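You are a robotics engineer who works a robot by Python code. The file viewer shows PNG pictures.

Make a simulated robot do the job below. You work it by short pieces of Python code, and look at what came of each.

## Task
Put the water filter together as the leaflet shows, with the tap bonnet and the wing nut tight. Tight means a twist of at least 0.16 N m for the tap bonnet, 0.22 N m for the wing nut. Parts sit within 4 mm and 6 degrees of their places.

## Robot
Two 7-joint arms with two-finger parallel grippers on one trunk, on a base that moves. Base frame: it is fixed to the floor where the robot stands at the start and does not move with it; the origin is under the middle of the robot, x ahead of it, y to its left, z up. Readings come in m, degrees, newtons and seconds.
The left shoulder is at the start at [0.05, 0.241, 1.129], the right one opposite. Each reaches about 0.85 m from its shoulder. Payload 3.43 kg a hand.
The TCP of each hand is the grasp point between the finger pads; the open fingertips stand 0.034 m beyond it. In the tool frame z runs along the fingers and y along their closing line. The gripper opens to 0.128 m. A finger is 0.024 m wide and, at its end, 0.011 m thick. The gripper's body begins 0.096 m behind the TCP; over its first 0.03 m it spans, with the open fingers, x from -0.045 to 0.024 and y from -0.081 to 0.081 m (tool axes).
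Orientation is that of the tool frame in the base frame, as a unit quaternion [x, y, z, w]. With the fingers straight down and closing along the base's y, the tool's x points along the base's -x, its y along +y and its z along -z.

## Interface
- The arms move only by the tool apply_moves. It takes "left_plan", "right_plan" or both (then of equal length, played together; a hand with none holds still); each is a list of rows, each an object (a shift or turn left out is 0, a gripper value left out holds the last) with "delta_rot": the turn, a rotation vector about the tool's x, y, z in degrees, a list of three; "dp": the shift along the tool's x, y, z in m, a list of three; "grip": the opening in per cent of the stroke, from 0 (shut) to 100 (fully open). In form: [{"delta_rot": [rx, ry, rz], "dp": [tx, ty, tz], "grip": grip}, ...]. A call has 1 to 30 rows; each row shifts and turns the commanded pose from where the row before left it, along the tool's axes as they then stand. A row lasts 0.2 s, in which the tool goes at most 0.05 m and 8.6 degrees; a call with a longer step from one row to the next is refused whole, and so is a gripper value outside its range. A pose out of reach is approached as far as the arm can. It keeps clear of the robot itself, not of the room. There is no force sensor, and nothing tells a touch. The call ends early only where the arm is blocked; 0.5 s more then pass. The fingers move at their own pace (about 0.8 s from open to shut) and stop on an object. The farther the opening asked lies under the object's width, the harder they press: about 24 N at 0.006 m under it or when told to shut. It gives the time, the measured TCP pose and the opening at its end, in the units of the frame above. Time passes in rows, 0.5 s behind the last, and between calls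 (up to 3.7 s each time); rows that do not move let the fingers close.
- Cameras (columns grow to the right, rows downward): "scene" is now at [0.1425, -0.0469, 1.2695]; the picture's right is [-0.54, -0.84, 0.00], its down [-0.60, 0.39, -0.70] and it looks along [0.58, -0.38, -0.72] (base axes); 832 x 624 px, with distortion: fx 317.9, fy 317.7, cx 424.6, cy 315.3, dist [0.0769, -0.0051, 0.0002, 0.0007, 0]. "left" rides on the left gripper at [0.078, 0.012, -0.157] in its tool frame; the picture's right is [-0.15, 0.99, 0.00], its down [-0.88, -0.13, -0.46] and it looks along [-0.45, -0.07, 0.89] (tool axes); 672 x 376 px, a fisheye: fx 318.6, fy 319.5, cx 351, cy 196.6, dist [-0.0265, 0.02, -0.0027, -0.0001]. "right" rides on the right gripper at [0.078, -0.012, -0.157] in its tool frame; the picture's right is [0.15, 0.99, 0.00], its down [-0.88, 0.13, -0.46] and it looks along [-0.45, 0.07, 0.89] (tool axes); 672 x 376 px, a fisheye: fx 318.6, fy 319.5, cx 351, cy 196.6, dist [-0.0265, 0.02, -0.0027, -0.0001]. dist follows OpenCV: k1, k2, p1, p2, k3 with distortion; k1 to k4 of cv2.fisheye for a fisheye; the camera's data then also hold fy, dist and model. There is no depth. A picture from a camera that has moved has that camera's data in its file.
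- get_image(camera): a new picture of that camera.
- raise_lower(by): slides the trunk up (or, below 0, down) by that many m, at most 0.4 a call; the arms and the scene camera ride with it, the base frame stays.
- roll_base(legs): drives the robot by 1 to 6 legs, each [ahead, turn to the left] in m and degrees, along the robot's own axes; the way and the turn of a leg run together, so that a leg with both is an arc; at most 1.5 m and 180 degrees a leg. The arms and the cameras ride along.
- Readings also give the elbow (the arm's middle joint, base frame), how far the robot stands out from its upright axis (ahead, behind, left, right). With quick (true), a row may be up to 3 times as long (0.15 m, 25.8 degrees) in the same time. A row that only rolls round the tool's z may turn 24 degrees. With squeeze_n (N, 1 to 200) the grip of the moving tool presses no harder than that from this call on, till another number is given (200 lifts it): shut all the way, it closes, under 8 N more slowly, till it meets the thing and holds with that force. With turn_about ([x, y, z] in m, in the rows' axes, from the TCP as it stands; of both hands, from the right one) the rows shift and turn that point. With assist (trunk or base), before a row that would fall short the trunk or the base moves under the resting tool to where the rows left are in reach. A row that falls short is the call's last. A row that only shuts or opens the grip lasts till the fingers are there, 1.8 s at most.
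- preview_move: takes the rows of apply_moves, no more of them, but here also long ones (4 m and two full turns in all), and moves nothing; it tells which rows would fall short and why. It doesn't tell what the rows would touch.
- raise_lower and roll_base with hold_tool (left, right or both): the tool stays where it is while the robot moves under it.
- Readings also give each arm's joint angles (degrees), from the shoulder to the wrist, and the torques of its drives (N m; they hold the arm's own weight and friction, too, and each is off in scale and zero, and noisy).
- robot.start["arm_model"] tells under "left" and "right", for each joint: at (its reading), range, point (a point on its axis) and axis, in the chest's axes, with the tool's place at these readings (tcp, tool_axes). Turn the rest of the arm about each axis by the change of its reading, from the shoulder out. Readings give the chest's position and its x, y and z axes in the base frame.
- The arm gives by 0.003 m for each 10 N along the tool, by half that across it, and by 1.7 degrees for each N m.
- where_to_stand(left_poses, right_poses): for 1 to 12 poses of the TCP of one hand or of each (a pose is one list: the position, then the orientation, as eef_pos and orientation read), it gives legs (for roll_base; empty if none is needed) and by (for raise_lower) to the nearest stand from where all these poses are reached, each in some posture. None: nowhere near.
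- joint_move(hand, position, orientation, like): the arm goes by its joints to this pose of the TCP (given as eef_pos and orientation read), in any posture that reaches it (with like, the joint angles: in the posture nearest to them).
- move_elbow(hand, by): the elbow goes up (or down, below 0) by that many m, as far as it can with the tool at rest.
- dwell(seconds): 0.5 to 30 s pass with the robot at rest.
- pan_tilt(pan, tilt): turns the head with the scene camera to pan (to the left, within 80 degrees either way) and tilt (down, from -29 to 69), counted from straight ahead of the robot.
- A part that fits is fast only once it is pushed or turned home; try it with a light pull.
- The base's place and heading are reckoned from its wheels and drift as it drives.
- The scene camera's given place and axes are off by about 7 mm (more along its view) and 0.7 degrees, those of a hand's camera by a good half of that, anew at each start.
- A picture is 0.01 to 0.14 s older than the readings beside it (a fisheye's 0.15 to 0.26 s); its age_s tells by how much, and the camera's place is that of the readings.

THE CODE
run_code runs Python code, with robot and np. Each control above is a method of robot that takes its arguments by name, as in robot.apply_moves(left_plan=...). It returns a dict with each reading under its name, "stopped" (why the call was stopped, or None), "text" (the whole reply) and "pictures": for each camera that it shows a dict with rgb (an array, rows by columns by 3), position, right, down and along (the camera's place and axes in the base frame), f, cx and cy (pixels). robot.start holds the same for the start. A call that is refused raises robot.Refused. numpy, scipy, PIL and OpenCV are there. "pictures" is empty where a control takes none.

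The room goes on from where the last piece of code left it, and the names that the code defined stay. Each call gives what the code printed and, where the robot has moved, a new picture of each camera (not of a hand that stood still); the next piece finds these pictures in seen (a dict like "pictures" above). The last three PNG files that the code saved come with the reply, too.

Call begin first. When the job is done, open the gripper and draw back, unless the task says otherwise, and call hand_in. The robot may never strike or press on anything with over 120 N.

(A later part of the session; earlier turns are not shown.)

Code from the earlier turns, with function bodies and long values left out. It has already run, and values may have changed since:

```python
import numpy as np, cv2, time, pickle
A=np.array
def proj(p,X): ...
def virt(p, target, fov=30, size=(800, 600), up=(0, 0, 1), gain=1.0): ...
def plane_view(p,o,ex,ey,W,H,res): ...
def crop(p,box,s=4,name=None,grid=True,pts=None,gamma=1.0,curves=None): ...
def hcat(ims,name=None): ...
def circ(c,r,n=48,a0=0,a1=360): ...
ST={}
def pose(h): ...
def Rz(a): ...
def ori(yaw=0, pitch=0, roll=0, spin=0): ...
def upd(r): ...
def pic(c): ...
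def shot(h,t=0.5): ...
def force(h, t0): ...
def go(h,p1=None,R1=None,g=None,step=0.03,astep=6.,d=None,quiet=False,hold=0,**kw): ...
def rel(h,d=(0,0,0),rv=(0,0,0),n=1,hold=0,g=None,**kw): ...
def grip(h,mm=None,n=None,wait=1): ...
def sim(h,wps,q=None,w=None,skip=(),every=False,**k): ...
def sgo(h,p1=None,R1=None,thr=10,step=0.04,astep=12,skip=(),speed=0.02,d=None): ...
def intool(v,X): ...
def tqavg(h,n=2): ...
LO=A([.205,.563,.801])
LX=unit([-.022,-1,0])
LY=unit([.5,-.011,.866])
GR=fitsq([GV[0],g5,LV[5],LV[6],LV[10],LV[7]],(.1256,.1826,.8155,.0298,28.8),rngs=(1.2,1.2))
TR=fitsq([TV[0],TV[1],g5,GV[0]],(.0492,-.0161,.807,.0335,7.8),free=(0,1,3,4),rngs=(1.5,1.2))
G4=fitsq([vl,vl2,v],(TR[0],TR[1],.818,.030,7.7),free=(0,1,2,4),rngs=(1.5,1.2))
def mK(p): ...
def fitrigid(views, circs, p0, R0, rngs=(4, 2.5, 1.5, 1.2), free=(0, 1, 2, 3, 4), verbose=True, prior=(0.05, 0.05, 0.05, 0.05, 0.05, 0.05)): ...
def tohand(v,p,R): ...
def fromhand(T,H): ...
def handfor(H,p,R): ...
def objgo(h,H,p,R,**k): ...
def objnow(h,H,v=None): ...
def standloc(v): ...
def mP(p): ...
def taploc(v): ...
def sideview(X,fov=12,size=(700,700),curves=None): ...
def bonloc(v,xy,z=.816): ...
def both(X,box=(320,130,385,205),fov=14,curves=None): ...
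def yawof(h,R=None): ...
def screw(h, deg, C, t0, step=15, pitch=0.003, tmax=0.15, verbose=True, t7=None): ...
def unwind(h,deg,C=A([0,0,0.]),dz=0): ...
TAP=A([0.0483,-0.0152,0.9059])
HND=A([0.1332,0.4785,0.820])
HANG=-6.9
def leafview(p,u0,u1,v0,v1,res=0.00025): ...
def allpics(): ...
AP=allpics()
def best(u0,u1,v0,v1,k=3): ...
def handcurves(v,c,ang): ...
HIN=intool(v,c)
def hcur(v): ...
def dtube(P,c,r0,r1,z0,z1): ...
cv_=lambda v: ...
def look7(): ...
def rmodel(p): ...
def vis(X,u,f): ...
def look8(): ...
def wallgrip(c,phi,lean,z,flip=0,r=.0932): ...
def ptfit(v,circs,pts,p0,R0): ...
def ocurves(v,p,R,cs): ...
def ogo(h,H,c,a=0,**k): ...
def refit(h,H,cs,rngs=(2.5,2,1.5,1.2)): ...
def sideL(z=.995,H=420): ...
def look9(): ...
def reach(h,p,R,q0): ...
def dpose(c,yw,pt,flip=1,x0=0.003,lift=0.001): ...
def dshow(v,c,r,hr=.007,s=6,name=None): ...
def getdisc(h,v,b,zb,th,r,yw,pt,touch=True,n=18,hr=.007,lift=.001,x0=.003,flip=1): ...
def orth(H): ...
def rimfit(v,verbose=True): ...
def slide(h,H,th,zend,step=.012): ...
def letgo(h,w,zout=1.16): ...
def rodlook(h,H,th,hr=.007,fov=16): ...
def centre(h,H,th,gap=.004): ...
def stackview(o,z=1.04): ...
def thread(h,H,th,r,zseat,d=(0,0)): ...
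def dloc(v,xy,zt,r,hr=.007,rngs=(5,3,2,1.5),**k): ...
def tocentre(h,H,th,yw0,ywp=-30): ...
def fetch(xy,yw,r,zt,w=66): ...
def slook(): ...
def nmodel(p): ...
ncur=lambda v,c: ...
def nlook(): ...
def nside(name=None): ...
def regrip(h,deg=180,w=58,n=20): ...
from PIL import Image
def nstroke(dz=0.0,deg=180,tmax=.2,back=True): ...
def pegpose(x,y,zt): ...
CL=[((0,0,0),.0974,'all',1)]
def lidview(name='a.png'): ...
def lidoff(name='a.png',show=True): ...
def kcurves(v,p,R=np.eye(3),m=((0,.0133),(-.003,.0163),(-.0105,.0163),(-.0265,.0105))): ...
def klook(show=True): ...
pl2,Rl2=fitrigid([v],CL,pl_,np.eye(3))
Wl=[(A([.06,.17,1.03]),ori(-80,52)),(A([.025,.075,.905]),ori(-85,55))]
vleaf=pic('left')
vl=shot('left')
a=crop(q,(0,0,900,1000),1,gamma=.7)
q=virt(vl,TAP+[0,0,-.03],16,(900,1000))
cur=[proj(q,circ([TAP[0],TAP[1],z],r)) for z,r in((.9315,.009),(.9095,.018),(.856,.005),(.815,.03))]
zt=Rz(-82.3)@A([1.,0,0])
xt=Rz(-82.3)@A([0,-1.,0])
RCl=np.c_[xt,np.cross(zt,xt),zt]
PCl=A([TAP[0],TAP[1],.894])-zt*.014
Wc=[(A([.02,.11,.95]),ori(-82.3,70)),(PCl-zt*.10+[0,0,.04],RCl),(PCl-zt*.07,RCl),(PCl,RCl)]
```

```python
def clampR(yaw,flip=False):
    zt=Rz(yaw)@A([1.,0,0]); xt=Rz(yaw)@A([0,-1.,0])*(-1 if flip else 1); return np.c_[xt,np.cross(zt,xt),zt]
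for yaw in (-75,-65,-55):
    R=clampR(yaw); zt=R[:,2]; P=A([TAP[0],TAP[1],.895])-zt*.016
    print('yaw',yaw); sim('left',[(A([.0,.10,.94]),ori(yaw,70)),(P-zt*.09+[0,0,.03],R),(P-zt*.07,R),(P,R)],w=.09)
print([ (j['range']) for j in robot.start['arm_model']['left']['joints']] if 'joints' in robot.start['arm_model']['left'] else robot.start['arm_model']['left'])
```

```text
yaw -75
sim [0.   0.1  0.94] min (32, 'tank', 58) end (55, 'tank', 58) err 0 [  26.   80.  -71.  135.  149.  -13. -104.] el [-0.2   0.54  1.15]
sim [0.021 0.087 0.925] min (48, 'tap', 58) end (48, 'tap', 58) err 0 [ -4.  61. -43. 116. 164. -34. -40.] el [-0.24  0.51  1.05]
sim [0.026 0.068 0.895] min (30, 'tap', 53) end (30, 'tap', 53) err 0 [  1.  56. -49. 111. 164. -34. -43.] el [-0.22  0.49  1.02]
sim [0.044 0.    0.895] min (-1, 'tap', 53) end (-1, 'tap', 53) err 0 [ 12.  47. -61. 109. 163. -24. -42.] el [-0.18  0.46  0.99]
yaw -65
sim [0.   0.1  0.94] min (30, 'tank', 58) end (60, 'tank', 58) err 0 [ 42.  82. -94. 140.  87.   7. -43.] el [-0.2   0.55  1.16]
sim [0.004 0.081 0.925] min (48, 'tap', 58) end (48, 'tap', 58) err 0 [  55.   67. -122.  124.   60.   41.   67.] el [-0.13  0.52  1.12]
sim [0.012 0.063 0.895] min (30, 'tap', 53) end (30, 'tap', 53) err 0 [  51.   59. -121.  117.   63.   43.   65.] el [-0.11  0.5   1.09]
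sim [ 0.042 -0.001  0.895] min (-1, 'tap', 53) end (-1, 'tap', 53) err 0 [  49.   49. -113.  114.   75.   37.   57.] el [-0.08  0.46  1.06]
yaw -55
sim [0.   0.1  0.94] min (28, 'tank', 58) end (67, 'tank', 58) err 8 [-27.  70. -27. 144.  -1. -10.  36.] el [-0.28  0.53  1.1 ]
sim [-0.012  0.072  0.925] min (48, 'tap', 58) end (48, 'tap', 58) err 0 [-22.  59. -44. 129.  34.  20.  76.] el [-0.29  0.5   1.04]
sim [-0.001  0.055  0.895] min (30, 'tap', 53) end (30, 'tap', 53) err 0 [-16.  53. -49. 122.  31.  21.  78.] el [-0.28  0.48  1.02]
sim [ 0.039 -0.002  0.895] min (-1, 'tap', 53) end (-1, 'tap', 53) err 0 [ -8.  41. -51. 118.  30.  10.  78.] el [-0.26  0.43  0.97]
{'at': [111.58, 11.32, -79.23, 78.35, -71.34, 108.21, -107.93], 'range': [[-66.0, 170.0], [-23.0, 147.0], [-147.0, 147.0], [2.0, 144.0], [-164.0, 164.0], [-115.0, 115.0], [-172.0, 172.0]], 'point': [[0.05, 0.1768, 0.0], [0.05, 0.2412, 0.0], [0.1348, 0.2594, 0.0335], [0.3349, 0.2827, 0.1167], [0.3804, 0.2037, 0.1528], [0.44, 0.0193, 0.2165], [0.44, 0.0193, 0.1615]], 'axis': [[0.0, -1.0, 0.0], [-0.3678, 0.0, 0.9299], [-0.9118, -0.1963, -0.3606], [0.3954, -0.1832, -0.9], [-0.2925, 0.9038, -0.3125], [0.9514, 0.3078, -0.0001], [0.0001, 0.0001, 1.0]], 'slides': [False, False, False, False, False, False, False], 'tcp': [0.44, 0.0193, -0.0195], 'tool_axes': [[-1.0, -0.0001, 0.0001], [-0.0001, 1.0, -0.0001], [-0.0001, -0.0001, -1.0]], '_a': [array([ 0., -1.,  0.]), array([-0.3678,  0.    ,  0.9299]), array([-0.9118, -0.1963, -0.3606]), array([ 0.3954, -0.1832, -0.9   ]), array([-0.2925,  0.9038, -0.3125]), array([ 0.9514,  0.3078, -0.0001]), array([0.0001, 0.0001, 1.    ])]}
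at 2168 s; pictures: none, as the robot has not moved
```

```python
RCl=clampR(-65); zt=RCl[:,2]; PCl=A([TAP[0]-.0005,TAP[1],.895])-zt*.016
sgo('left',A([.01,.125,.95]),ori(-75,58),speed=.02)
sim('left',[(A([.0,.11,.95]),ori(-65,72)),(PCl-zt*.11+[0,0,.04],RCl)],w=.052)
sgo('left',A([.0,.11,.95]),ori(-65,72),speed=.02)
sgo('left',PCl-zt*.11+[0,0,.04],RCl,speed=.02)
grip('left',94)
sim('left',[(PCl-zt*.075,RCl),(PCl,RCl)],w=.094)
```

```text
left at [0.0108 0.1246 0.9503] min (55, 'tank', 58) end (74, 'tank', 58) q [ 56  85 -90 139 105 -19 -50] el [-0.2   0.55  1.18]
sim [0.   0.11 0.95] min (74, 'tank', 58) end (75, 'tank', 58) err 0 [ -18.   80.  -32.  140.  164.   -5. -122.] el [-0.24  0.55  1.14]
sim [-0.005  0.099  0.935] min (68, 'tap', 58) end (68, 'tap', 58) err 0 [-29.  58. -24. 126. 164. -28. -47.] el [-0.31  0.5   1.05]
left at [-0.001   0.1105  0.949 ] min (74, 'tank', 58) end (75, 'tank', 58) q [ -18   80  -32  140  165   -5 -123] el [-0.24  0.55  1.14]
left at [-0.0063  0.0996  0.9356] min (67, 'tap', 58) end (67, 'tap', 58) q [-32  56 -19 126 156 -28 -40] el [-0.32  0.49  1.05]
left width 0.0938
sim [0.009 0.067 0.895] min (35, 'tap', 53) end (35, 'tap', 53) err 0 [-21.  49. -31. 118. 153. -28. -40.] el [-0.3   0.47  1.  ]
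sim [ 0.041 -0.001  0.895] min (1, 'tap', 53) end (1, 'tap', 53) err 0 [ -6.  41. -45. 115. 147. -17. -35.] el [-0.25  0.43  0.96]
at 2181 s; pictures: scene, left
```

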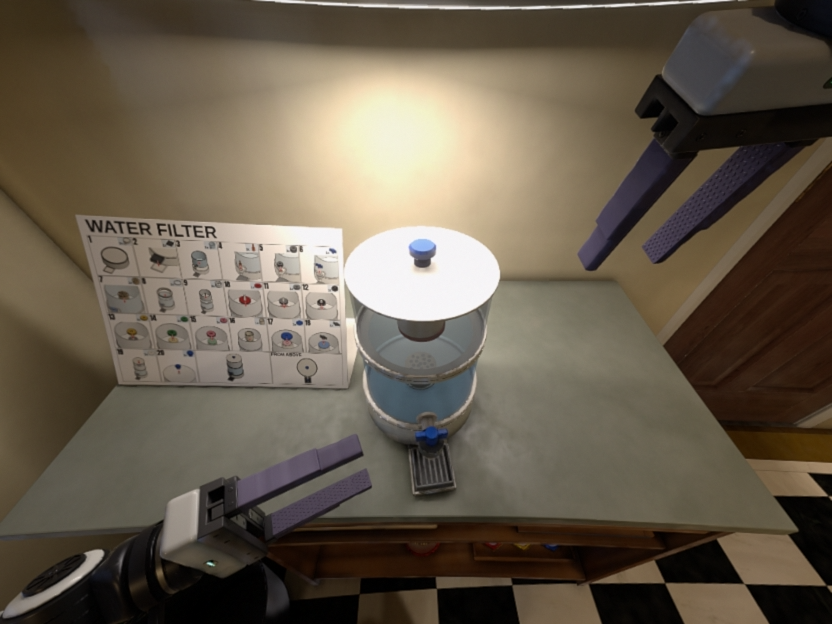

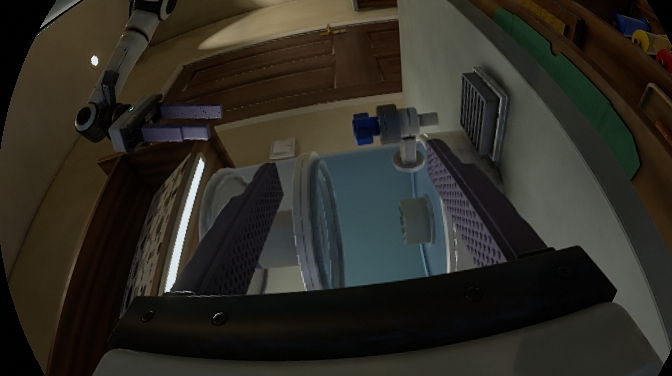

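```python
sgo('left',PCl-zt*.075,RCl,speed=.012)
v=shot('left')
def tapc_(v,T=TAP):
    return [proj(v,circ([T[0],T[1],z],r)) for z,r in((.9325,.009),(.9105,.018),(.857,.0055))]
sq=lambda z:A([[.0494,-.017,z]])+A([[a*.034,b*.028,0] for a,b in((1,1),(1,-1),(-1,-1),(-1,1),(1,1))])@Rz(7.7).T
crop(v,(250,40,530,220),6,gamma=.6,curves=tapc_(v)+[proj(v,sq(.818))]).save('a.png')
print(G4,GR,TR)
```

```text
left at [0.0092 0.0667 0.8939] min (33, 'tap', 53) end (33, 'tap', 53) q [-24  44 -26 117 142 -31 -32] el [-0.32  0.45  0.99]
[ 0.0494 -0.0163  0.8166  0.03    7.9433] [ 0.1263  0.1824  0.8121  0.0305 28.0045] [ 0.0494 -0.017   0.807   0.0339  7.6953]
at 2183 s; pictures: scene, left, a.png
```

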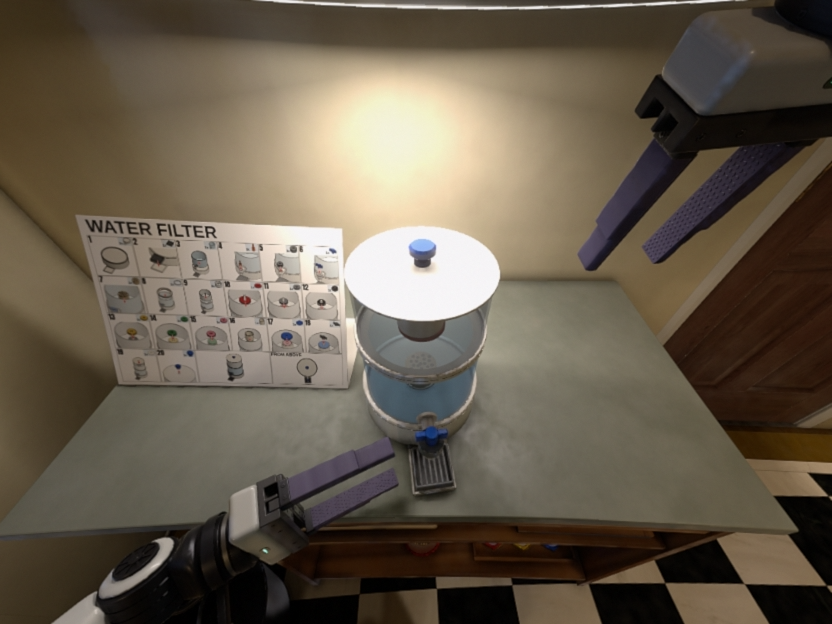

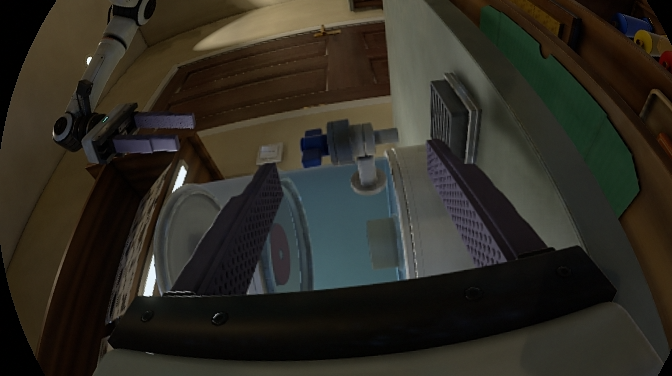

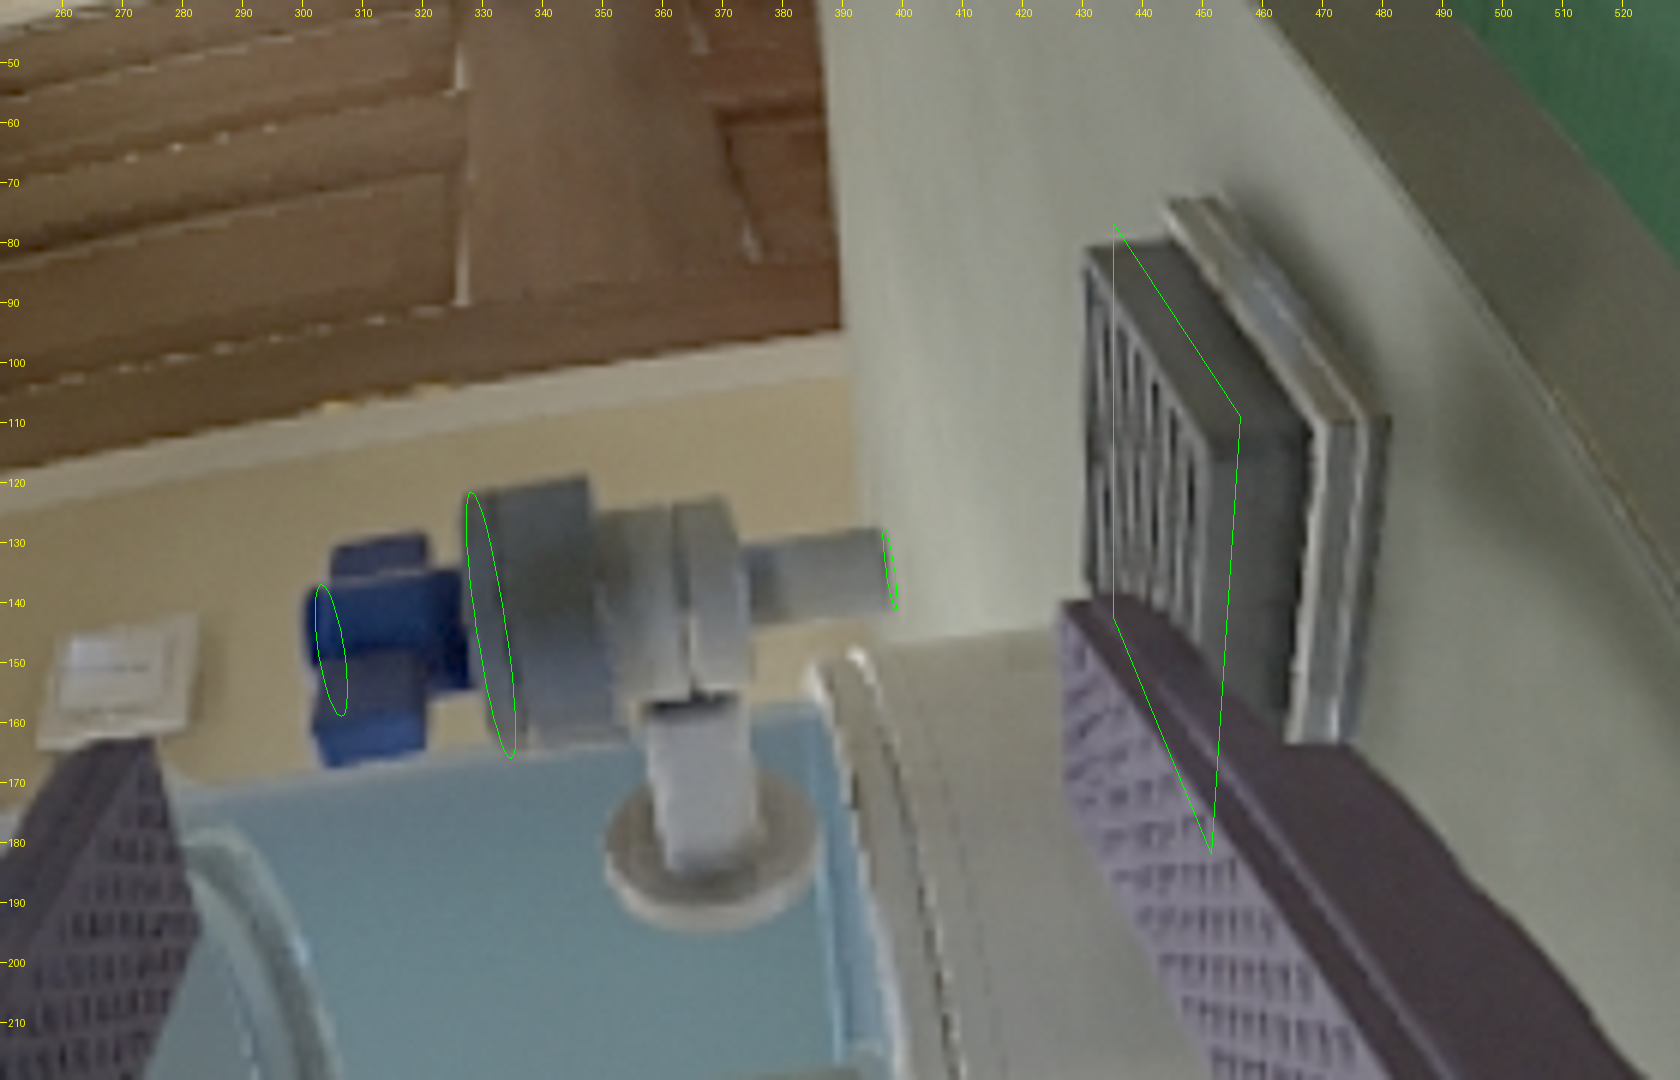

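```python
grip('left',90)
PCl[2]=.8958
go('left',PCl-zt*.045,RCl,step=.008)
v0=shot('left')
go('left',PCl,RCl,step=.008,hold=1)
v=shot('left')
def padc(v):
    T=v['tcp']; w=ST['left_width']/2
    return [proj(v,T[0]+A([[x,s*w,z] for x,z in((.012,-.01),(.012,.034),(-.012,.034),(-.012,-.01))])@T[1].T) for s in(1,-1)]
crop(v,(250,110,460,240),8,gamma=.6,curves=tapc_(v)+padc(v)).save('a.png')
print(intool(v,A([TAP[0],TAP[1],.934]))*1000,intool(v,A([TAP[0],TAP[1],.857]))*1000)
```

```text
left width 0.0898
left at [0.0212 0.0414 0.8942] err [-0.8  1.3 -1.6] [-0.2 -0.3 -0.1] w 0.0898 q [-18  42 -31 117 139 -26 -29]
left at [ 0.04   -0.0002  0.8966] err [-1.1  0.5  0.8] [-0.1  0.2 -0. ] w 0.0898 q [ -9  38 -40 115 134 -20 -23]
[ -1.7829 -36.6479  15.8767] [-1.7872 40.346  15.8529]
at 2188 s; pictures: scene, left, a.png
```

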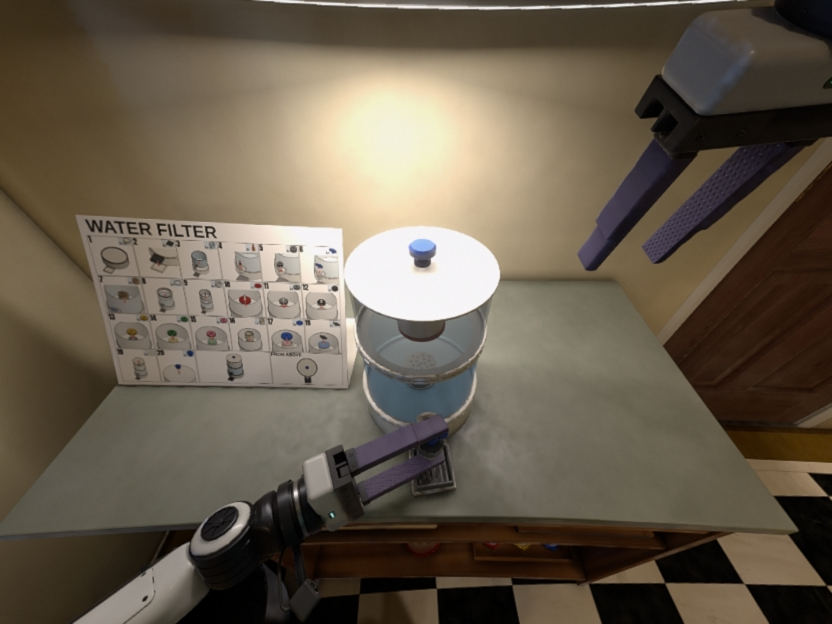

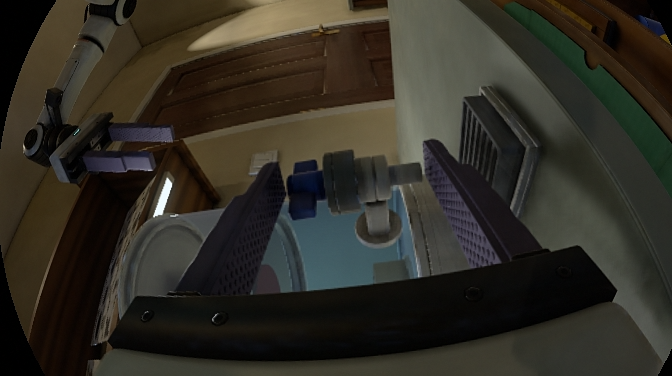

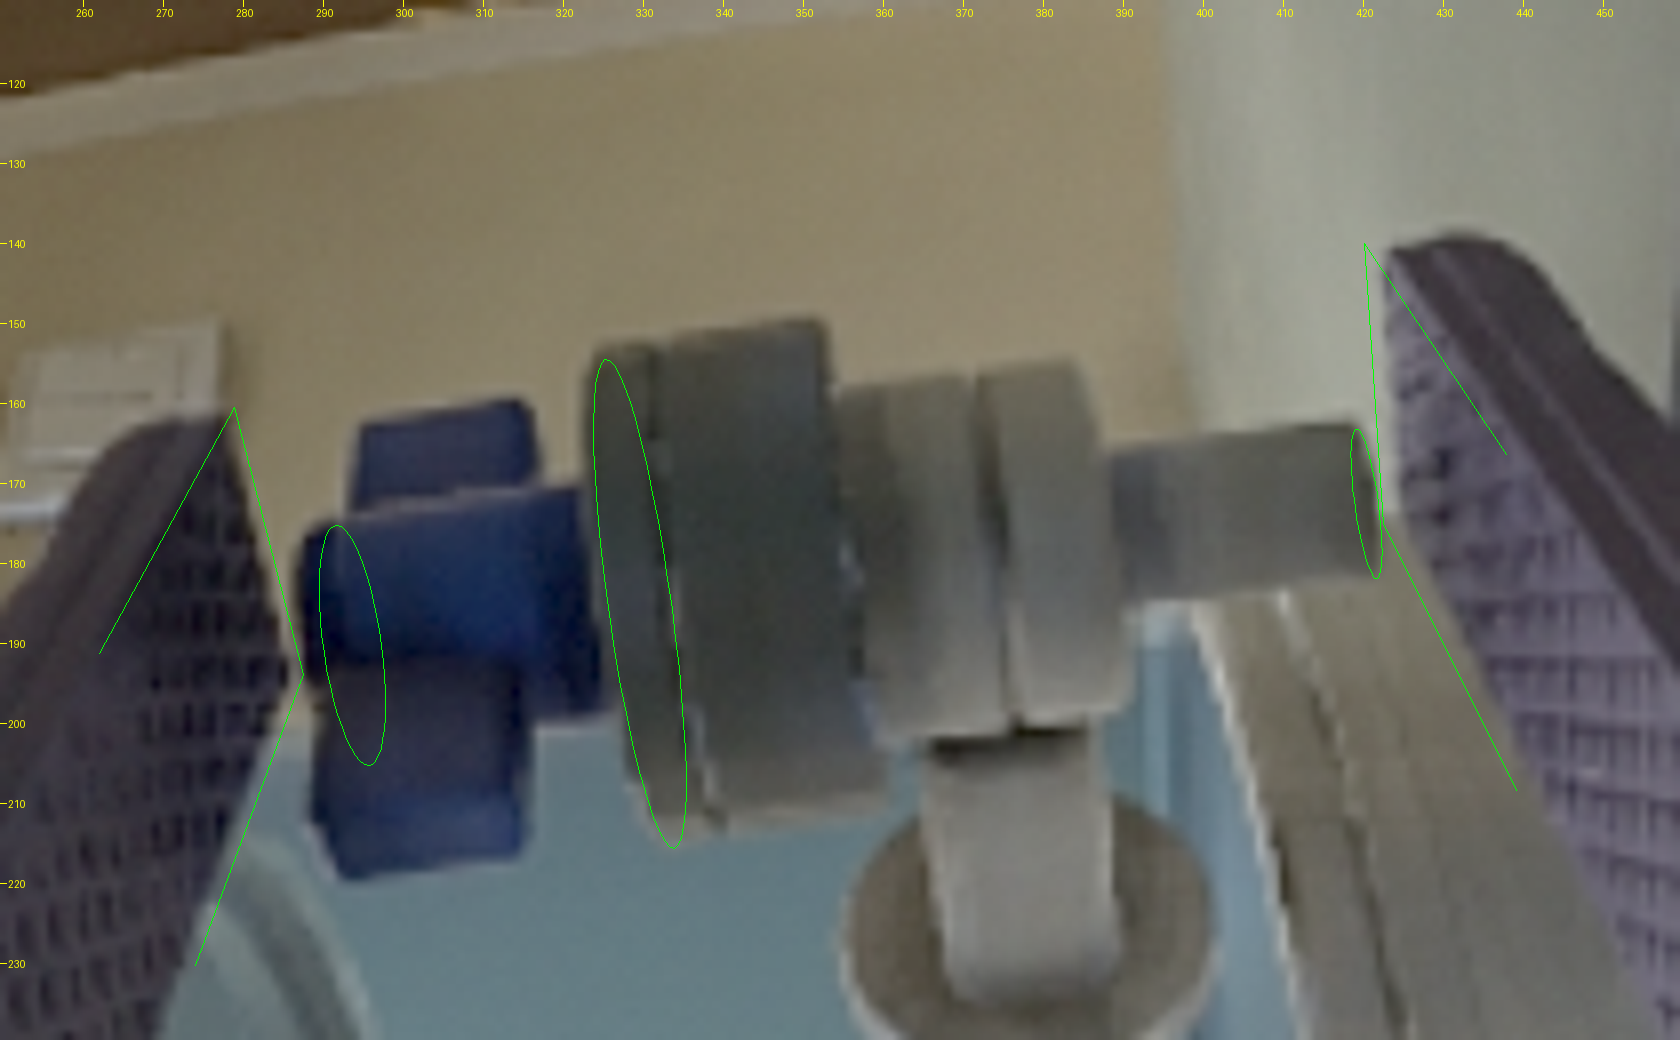

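```python
rel('left',(.0008,.0004,-.002),hold=1,free=False)
v=shot('left'); print(intool(v,A([TAP[0],TAP[1],.934]))*1000,intool(v,A([TAP[0],TAP[1],.857]))*1000)
tl0=tqavg('left',2); vs0=pic('scene')
grip('left',0,n=5); print(force('left',tl0).round(1),pose('left')[0])
v1=shot('left'); vs1=pic('scene')
hcat([crop(v,(260,130,450,230),5,gamma=.6,curves=tapc_(v)),crop(v1,(260,130,450,230),5,gamma=.6,curves=tapc_(v1))],'a.png')
for s in (vs0,vs1): fitrigid([s],CL,pl2,np.eye(3),free=(0,1,2))
```

```text
[  0.329  -38.5072  16.042 ] [ 0.2801 38.4878 15.935 ]
left width 0.0766
[-0.2  0.1 -2. ] [0.041  0.0009 0.8956]
rigid p [ 185.6   -0.2 1107.5] axis [0. 0.] dx [-1.9 -0.3  2.   0.   0.   0. ] sd [0.17 0.07 0.14] {0: (120, 0.09)}
rigid p [ 185.5   -0.2 1107.6] axis [0. 0.] dx [-1.9 -0.3  2.1  0.   0.   0. ] sd [0.17 0.07 0.14] {0: (120, 0.09)}
at 2196 s; pictures: scene, left, a.png
```

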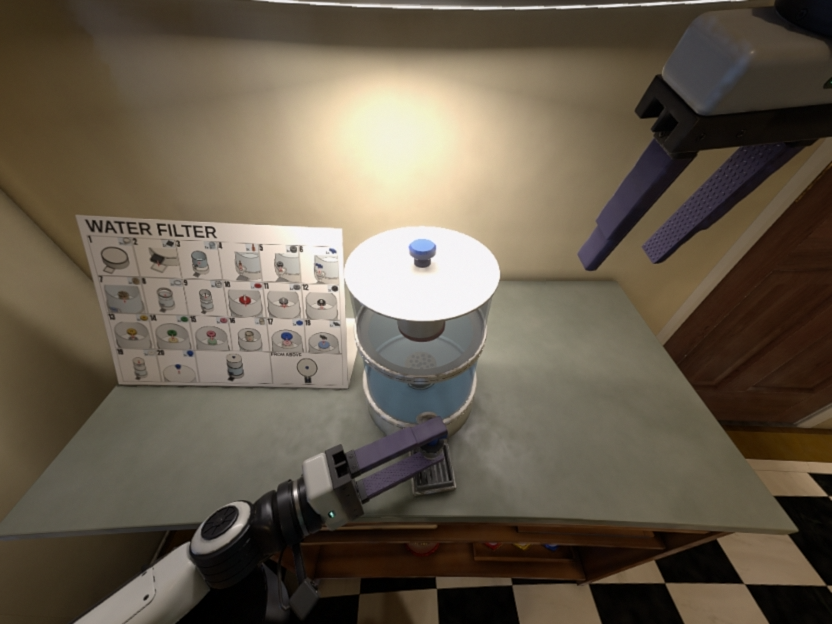

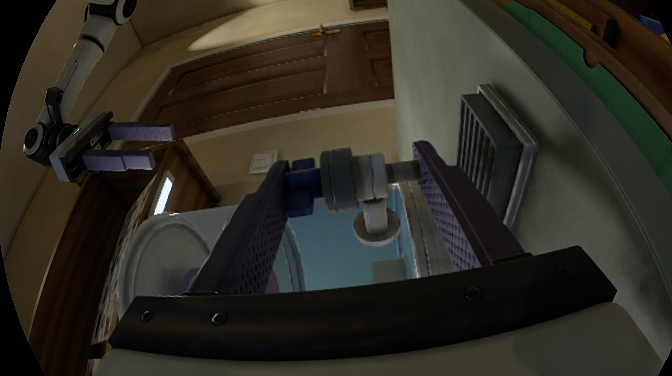

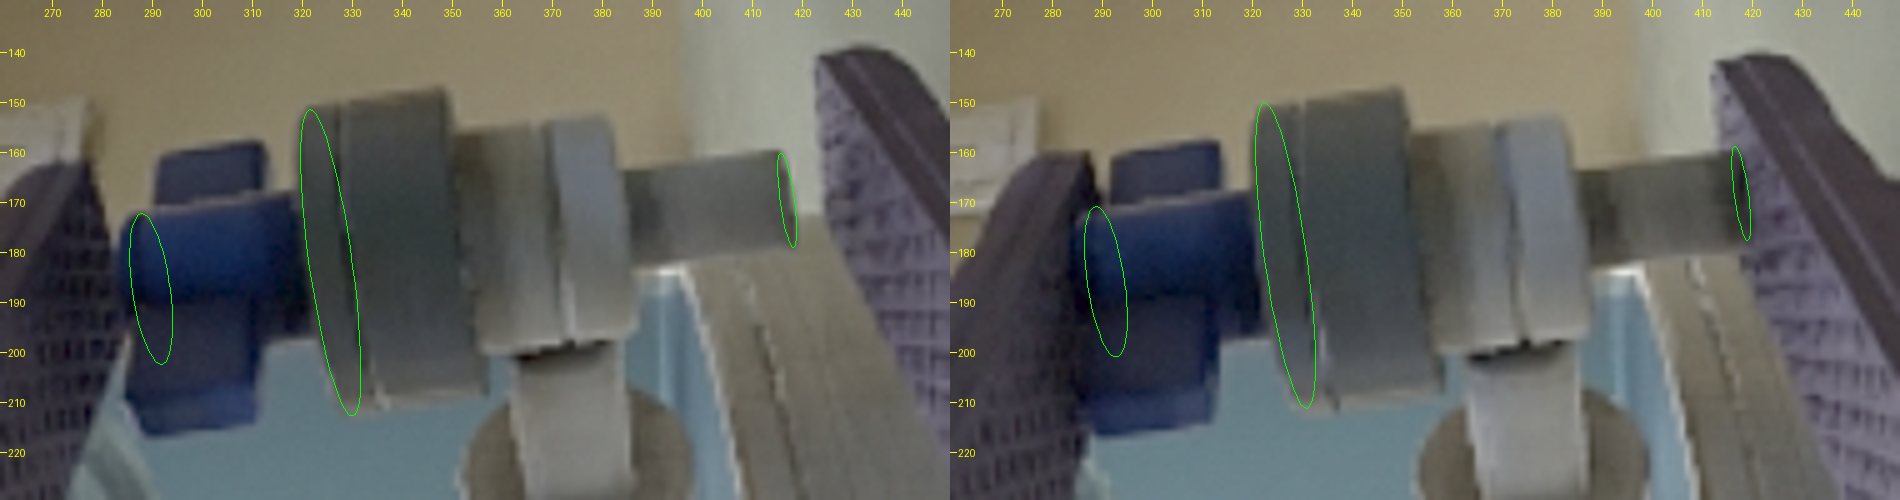

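```python
grip('left',0,n=200); upd(robot.dwell(seconds=1.0)); print(ST['left_width'],force('left',tl0).round(1),pose('left')[0])
v2=shot('left'); fitrigid([pic('scene')],CL,pl2,np.eye(3),free=(0,1,2))
grip('left',90)
v3=shot('left'); fitrigid([pic('scene')],CL,pl2,np.eye(3),free=(0,1,2))
hcat([crop(v2,(260,130,450,230),5,gamma=.6,curves=tapc_(v2)),crop(v3,(260,130,450,230),5,gamma=.6,curves=tapc_(v3))],'a.png')
```

```text
left width 0.0764
0.0764 [-0.1 -0.9 -2.6] [0.041  0.0009 0.8955]
rigid p [ 185.5   -0.2 1107.4] axis [0. 0.] dx [-1.9 -0.3  2.   0.   0.   0. ] sd [0.17 0.07 0.14] {0: (120, 0.08)}
left width 0.0903
rigid p [ 185.5   -0.2 1107.5] axis [0. 0.] dx [-1.9 -0.3  2.   0.   0.   0. ] sd [0.17 0.07 0.14] {0: (120, 0.08)}
at 2203 s; pictures: scene, left, a.png
```

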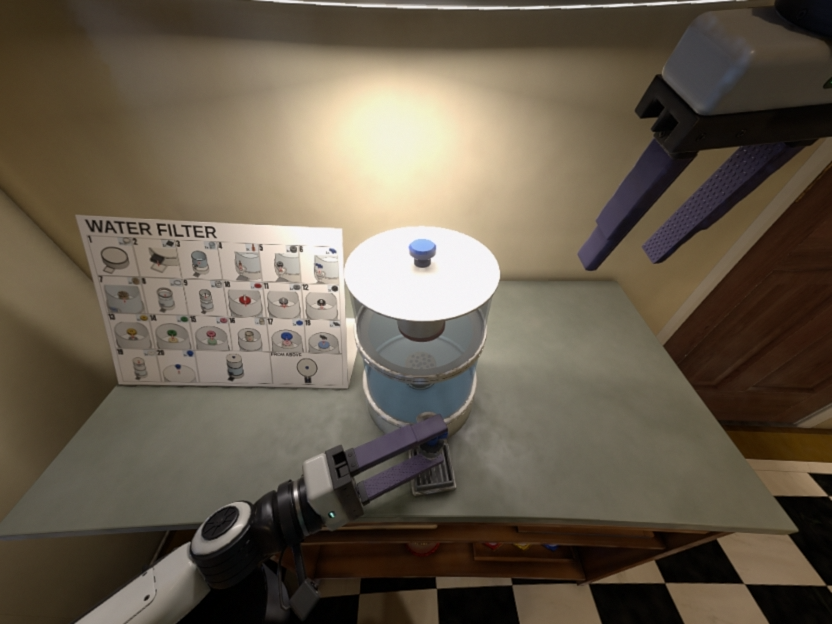

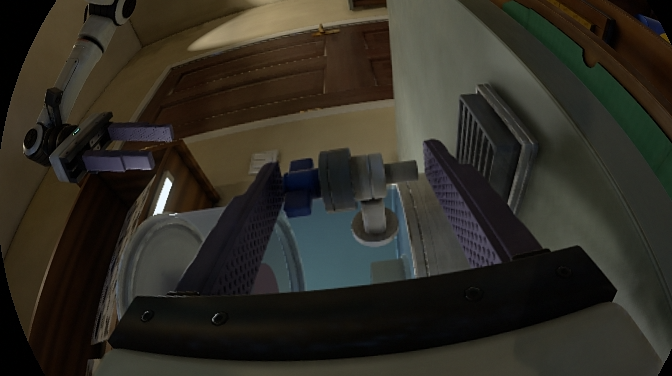

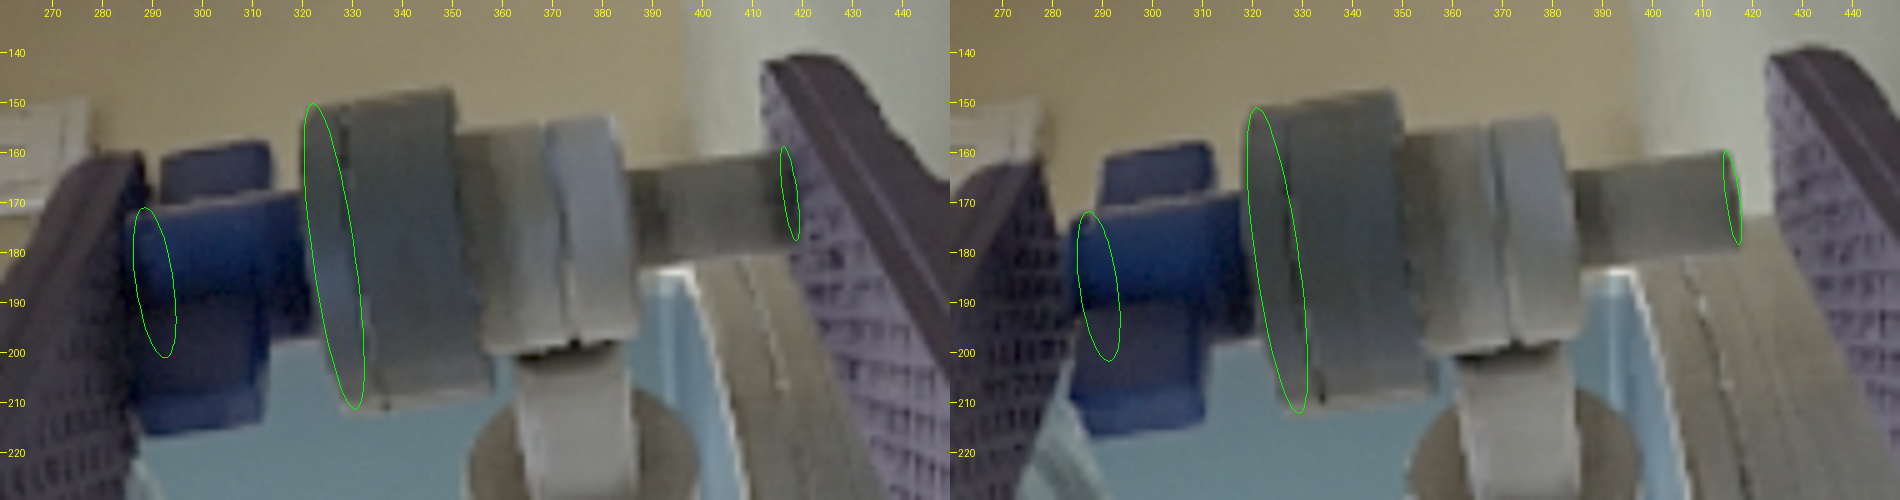

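```python
go('left',PCl-zt*.045,RCl,step=.008)
go('left',PCl-zt*.085,RCl,step=.012)
v4=shot('left')
def sq2(c,z,h,ang): return A([[c[0],c[1],z]])+A([[a*h,b*h,0] for a,b in((1,1),(1,-1),(-1,-1),(-1,1),(1,1))])@Rz(ang).T
def gc(v): return [proj(v,sq2(G4,.8166,.030,7.9)),proj(v,sq2(TR,.807,.0339,7.7)),proj(v,sq2(TR,.801,.0339,7.7))]
hcat([crop(v3,(445,75,555,235),6,gamma=.55,curves=gc(v3)),crop(v3,(445,75,555,235),6,gamma=.55),crop(v4,(410,55,500,215),6,gamma=.55,curves=gc(v4))],'a.png')
```

```text
left at [0.0224 0.0418 0.8971] err [0.3 1.7 1.3] [ 0.   0.1 -0.1] w 0.0903 q [-19  42 -31 118 137 -26 -27]
left at [0.0052 0.0763 0.8958] err [0.1 0.  0. ] [-0.   0.1 -0.1] w 0.0903 q [-27  44 -22 118 141 -32 -30]
at 2206 s; pictures: scene, left, a.png
```

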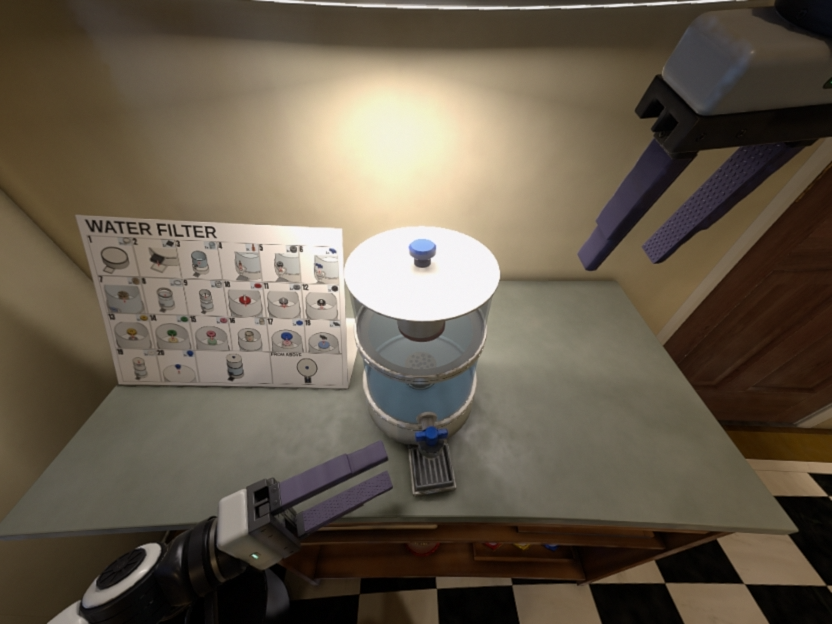

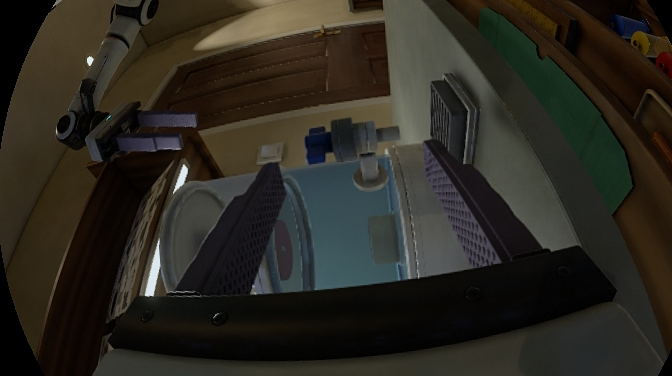

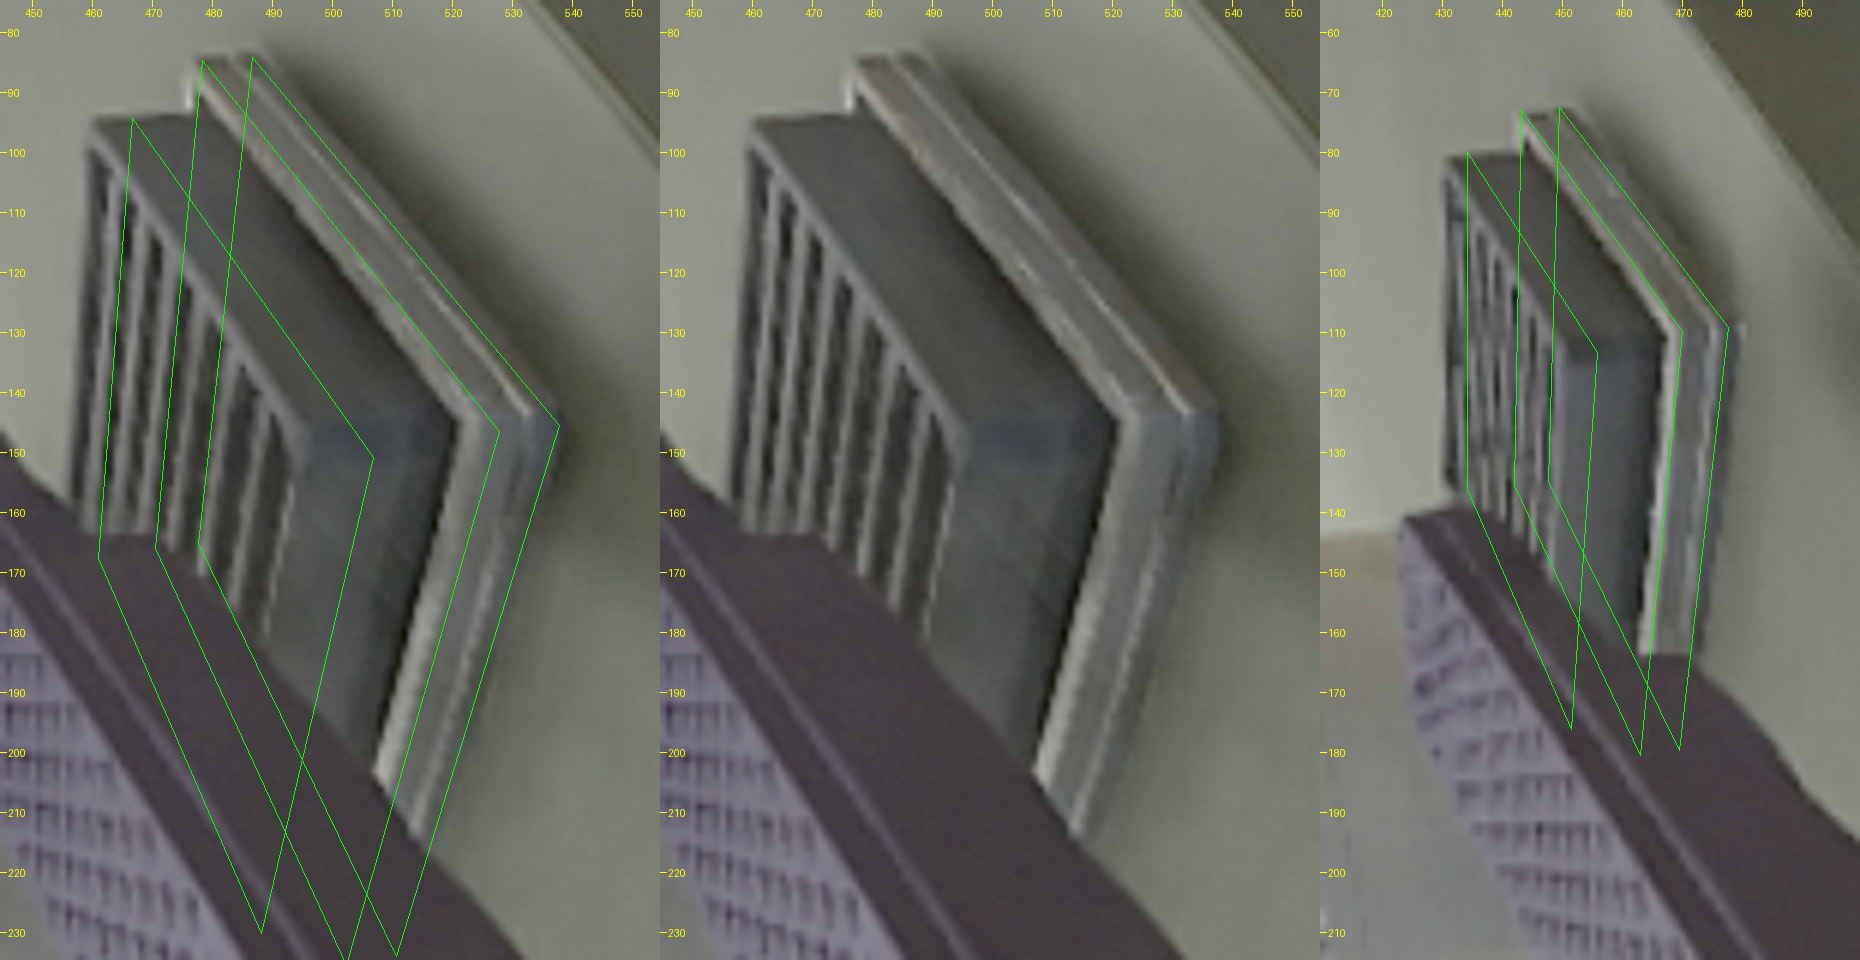

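```python
sgo('left',PCl-zt*.12+[0,0,.05],RCl,speed=.02)
sim('left',[(A([-.01,.22,1.0]),ori(-55,60)),(A([.0,.3,1.05]),ori(-30,35))],w=.09)
Wr=[(A([.0,-.15,1.08]),ori(10,12)),(A([.02,-.02,.99]),ori(7.7,8))]
sim('right',Wr,w=.058)
```

```text
left at [-0.0102  0.1076  0.9455] min (58, 'tap', 58) end (79, 'tap', 58) q [-39  48  -8 128 140 -34 -24] el [-0.36  0.47  1.03]
sim [-0.01  0.22  1.  ] min (87, 'tap', 58) end (182, 'ring', 53) err 53 [-64.  48.  48. 144. 104. -46. -49.] el [-0.41  0.48  1.11]
sim [0.   0.3  1.05] min (195, 'ring', 53) end (205, 'lwall', 5) err 113 [-65.  61.  84. 144.  95. -73.   6.] el [-0.36  0.52  1.15]
sim [ 0.   -0.15  1.08] min (82, 'tank', 58) end (116, 'tank', 58) err 0 [117.  49. -89. 142. 106. -88.  84.] el [-0.05 -0.46  1.31]
sim [ 0.02 -0.02  0.99] min (27, 'tap', 58) end (27, 'tap', 58) err 0 [106.  17. -99. 126.  91. -79. 100.] el [ 0.05 -0.31  1.28]
at 2208 s; pictures: scene, left
```

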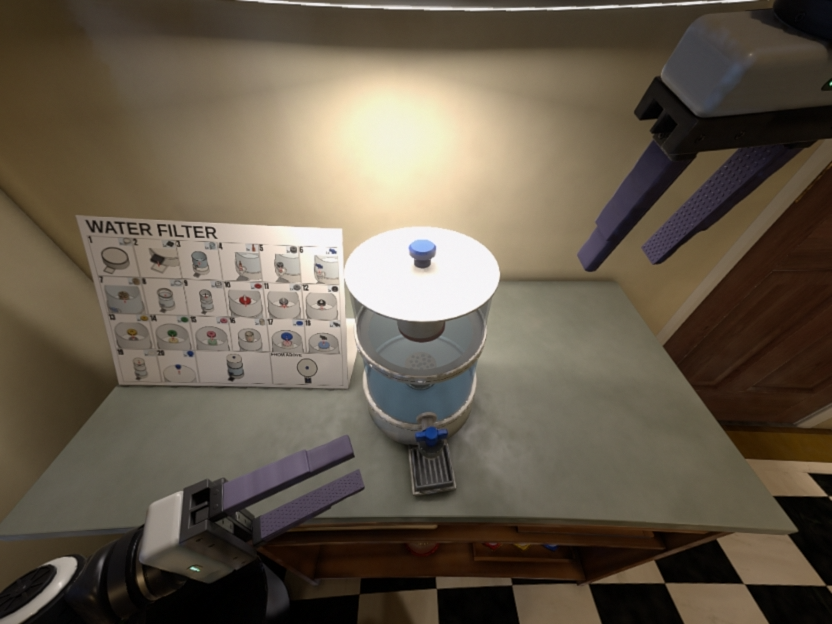

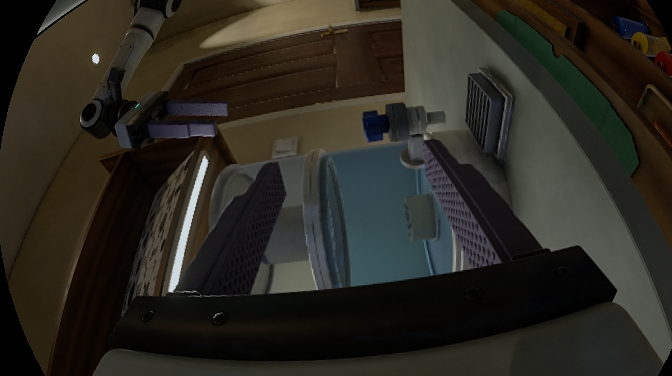

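```python
for Wt in ([(A([.0,.11,.95]),ori(-65,72)),(A([.01,.125,.95]),ori(-75,58)),(A([.06,.22,1.0]),ori(-70,50)),(A([.08,.32,1.05]),ori(-40,35))],
           [(A([.03,.17,.96]),clampR(-65)),(A([.06,.25,.98]),clampR(-60)),(A([.08,.32,1.02]),ori(-50,50))],
           [(A([.03,.17,.96]),ori(-70,70)),(A([.06,.25,1.0]),ori(-65,50)),(A([.08,.32,1.05]),ori(-40,35))]):
    print('--'); sim('left',Wt,w=.09)
```

```text
--
sim [0.   0.11 0.95] min (66, 'tank', 58) end (66, 'tank', 58) err 0 [-36.  57.  -3. 140.  96. -27. -61.] el [-0.33  0.5   1.06]
sim [0.01  0.125 0.95 ] min (64, 'tank', 58) end (64, 'tank', 58) err 0 [-16.  69. -10. 139.  93. -40. -44.] el [-0.25  0.53  1.09]
sim [0.06 0.22 1.  ] min (70, 'tank', 58) end (119, 'ring', 58) err 0 [-29.  76.  24. 132. 109. -54. -45.] el [-0.26  0.55  1.14]
sim [0.08 0.32 1.05] min (139, 'ring', 58) end (169, 'leaf', 58) err 0 [-33.  74.  49. 134.  95. -75.  -6.] el [-0.27  0.55  1.14]
--
sim [0.03 0.17 0.96] min (89, 'tap', 58) end (98, 'ring', 53) err 0 [-37.  53.   2. 122. 148. -43. -20.] el [-0.34  0.49  1.04]
sim [0.06 0.25 0.98] min (106, 'ring', 53) end (147, 'ring', 53) err 0 [-41.  54.  16. 115. 154. -50. -18.] el [-0.34  0.5   1.06]
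sim [0.08 0.32 1.02] min (147, 'leaf', 58) end (150, 'leaf', 58) err 0 [-51.  65.  54. 129. 107. -58. -38.] el [-0.32  0.53  1.13]
--
sim [0.03 0.17 0.96] min (82, 'tap', 58) end (87, 'ring', 58) err 0 [-33.  55.  11. 131. 113. -47. -70.] el [-0.32  0.5   1.05]
sim [0.06 0.25 1.  ] min (97, 'ring', 58) end (152, 'ring', 58) err 0 [-40.  71.  37. 131. 109. -57. -45.] el [-0.29  0.54  1.13]
sim [0.08 0.32 1.05] min (155, 'leaf', 58) end (169, 'leaf', 58) err 0 [-41.  75.  56. 134.  96. -73.  -7.] el [-0.27  0.55  1.15]
at 2208 s; pictures: none, as the robot has not moved
```

```python
for p,R in [(A([.03,.17,.96]),ori(-70,70)),(A([.06,.25,1.0]),ori(-65,50)),(A([.08,.32,1.05]),ori(-40,35))]: sgo('left',p,R,speed=.025)
grip('left',128)
sgo('right',A([.03,-.17,1.1]),ori(10,12),speed=.03)
sgo('right',A([.025,-.02,1.0]),ori(7.7,8),speed=.02)
v=shot('right')
def topv(v,z,c=TAP[:2],s=.06,res=.00015):
    return Image.fromarray(plane_view(v,A([c[0],c[1],z])+Rz(7.7)@A([s,s,0]),Rz(7.7)@A([0,-1.,0]),Rz(7.7)@A([-1.,0,0]),int(2*s/res),int(2*s/res),res))
from PIL import ImageDraw
ims=[]
for z in (.932,.821):
    im=topv(v,z).convert('RGB'); im=Image.fromarray((255*(np.asarray(im)/255.)**.7).astype(np.uint8)); d=ImageDraw.Draw(im); d.line([(400,0),(400,800)],fill=(0,255,0)); d.line([(0,400),(800,400)],fill=(0,255,0)); ims.append(im)
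hcat(ims,'a.png')
```

```text
left at [0.0291 0.1696 0.9594] min (84, 'tank', 58) end (87, 'ring', 58) q [-34  55  12 131 114 -47 -70] el [-0.32  0.5   1.05]
left at [0.0595 0.2512 0.9993] min (104, 'ring', 58) end (152, 'ring', 58) q [-39  69  36 132 108 -58 -44] el [-0.29  0.53  1.12]
left at [0.0781 0.3203 1.0511] min (160, 'leaf', 58) end (171, 'leaf', 58) q [-39  75  54 134  96 -74  -6] el [-0.27  0.55  1.15]
left width 0.1278
right at [ 0.031  -0.1695  1.1012] min (85, 'tank', 58) end (100, 'tank', 58) q [118  52 -89 136 107 -91  75] el [-0.06 -0.47  1.3 ]
right at [ 0.0255 -0.0196  1.0001] min (34, 'tap', 53) end (34, 'tap', 53) q [106  18 -98 124  93 -80  98] el [ 0.05 -0.32  1.29]
at 2230 s; pictures: scene, right, left, a.png
```

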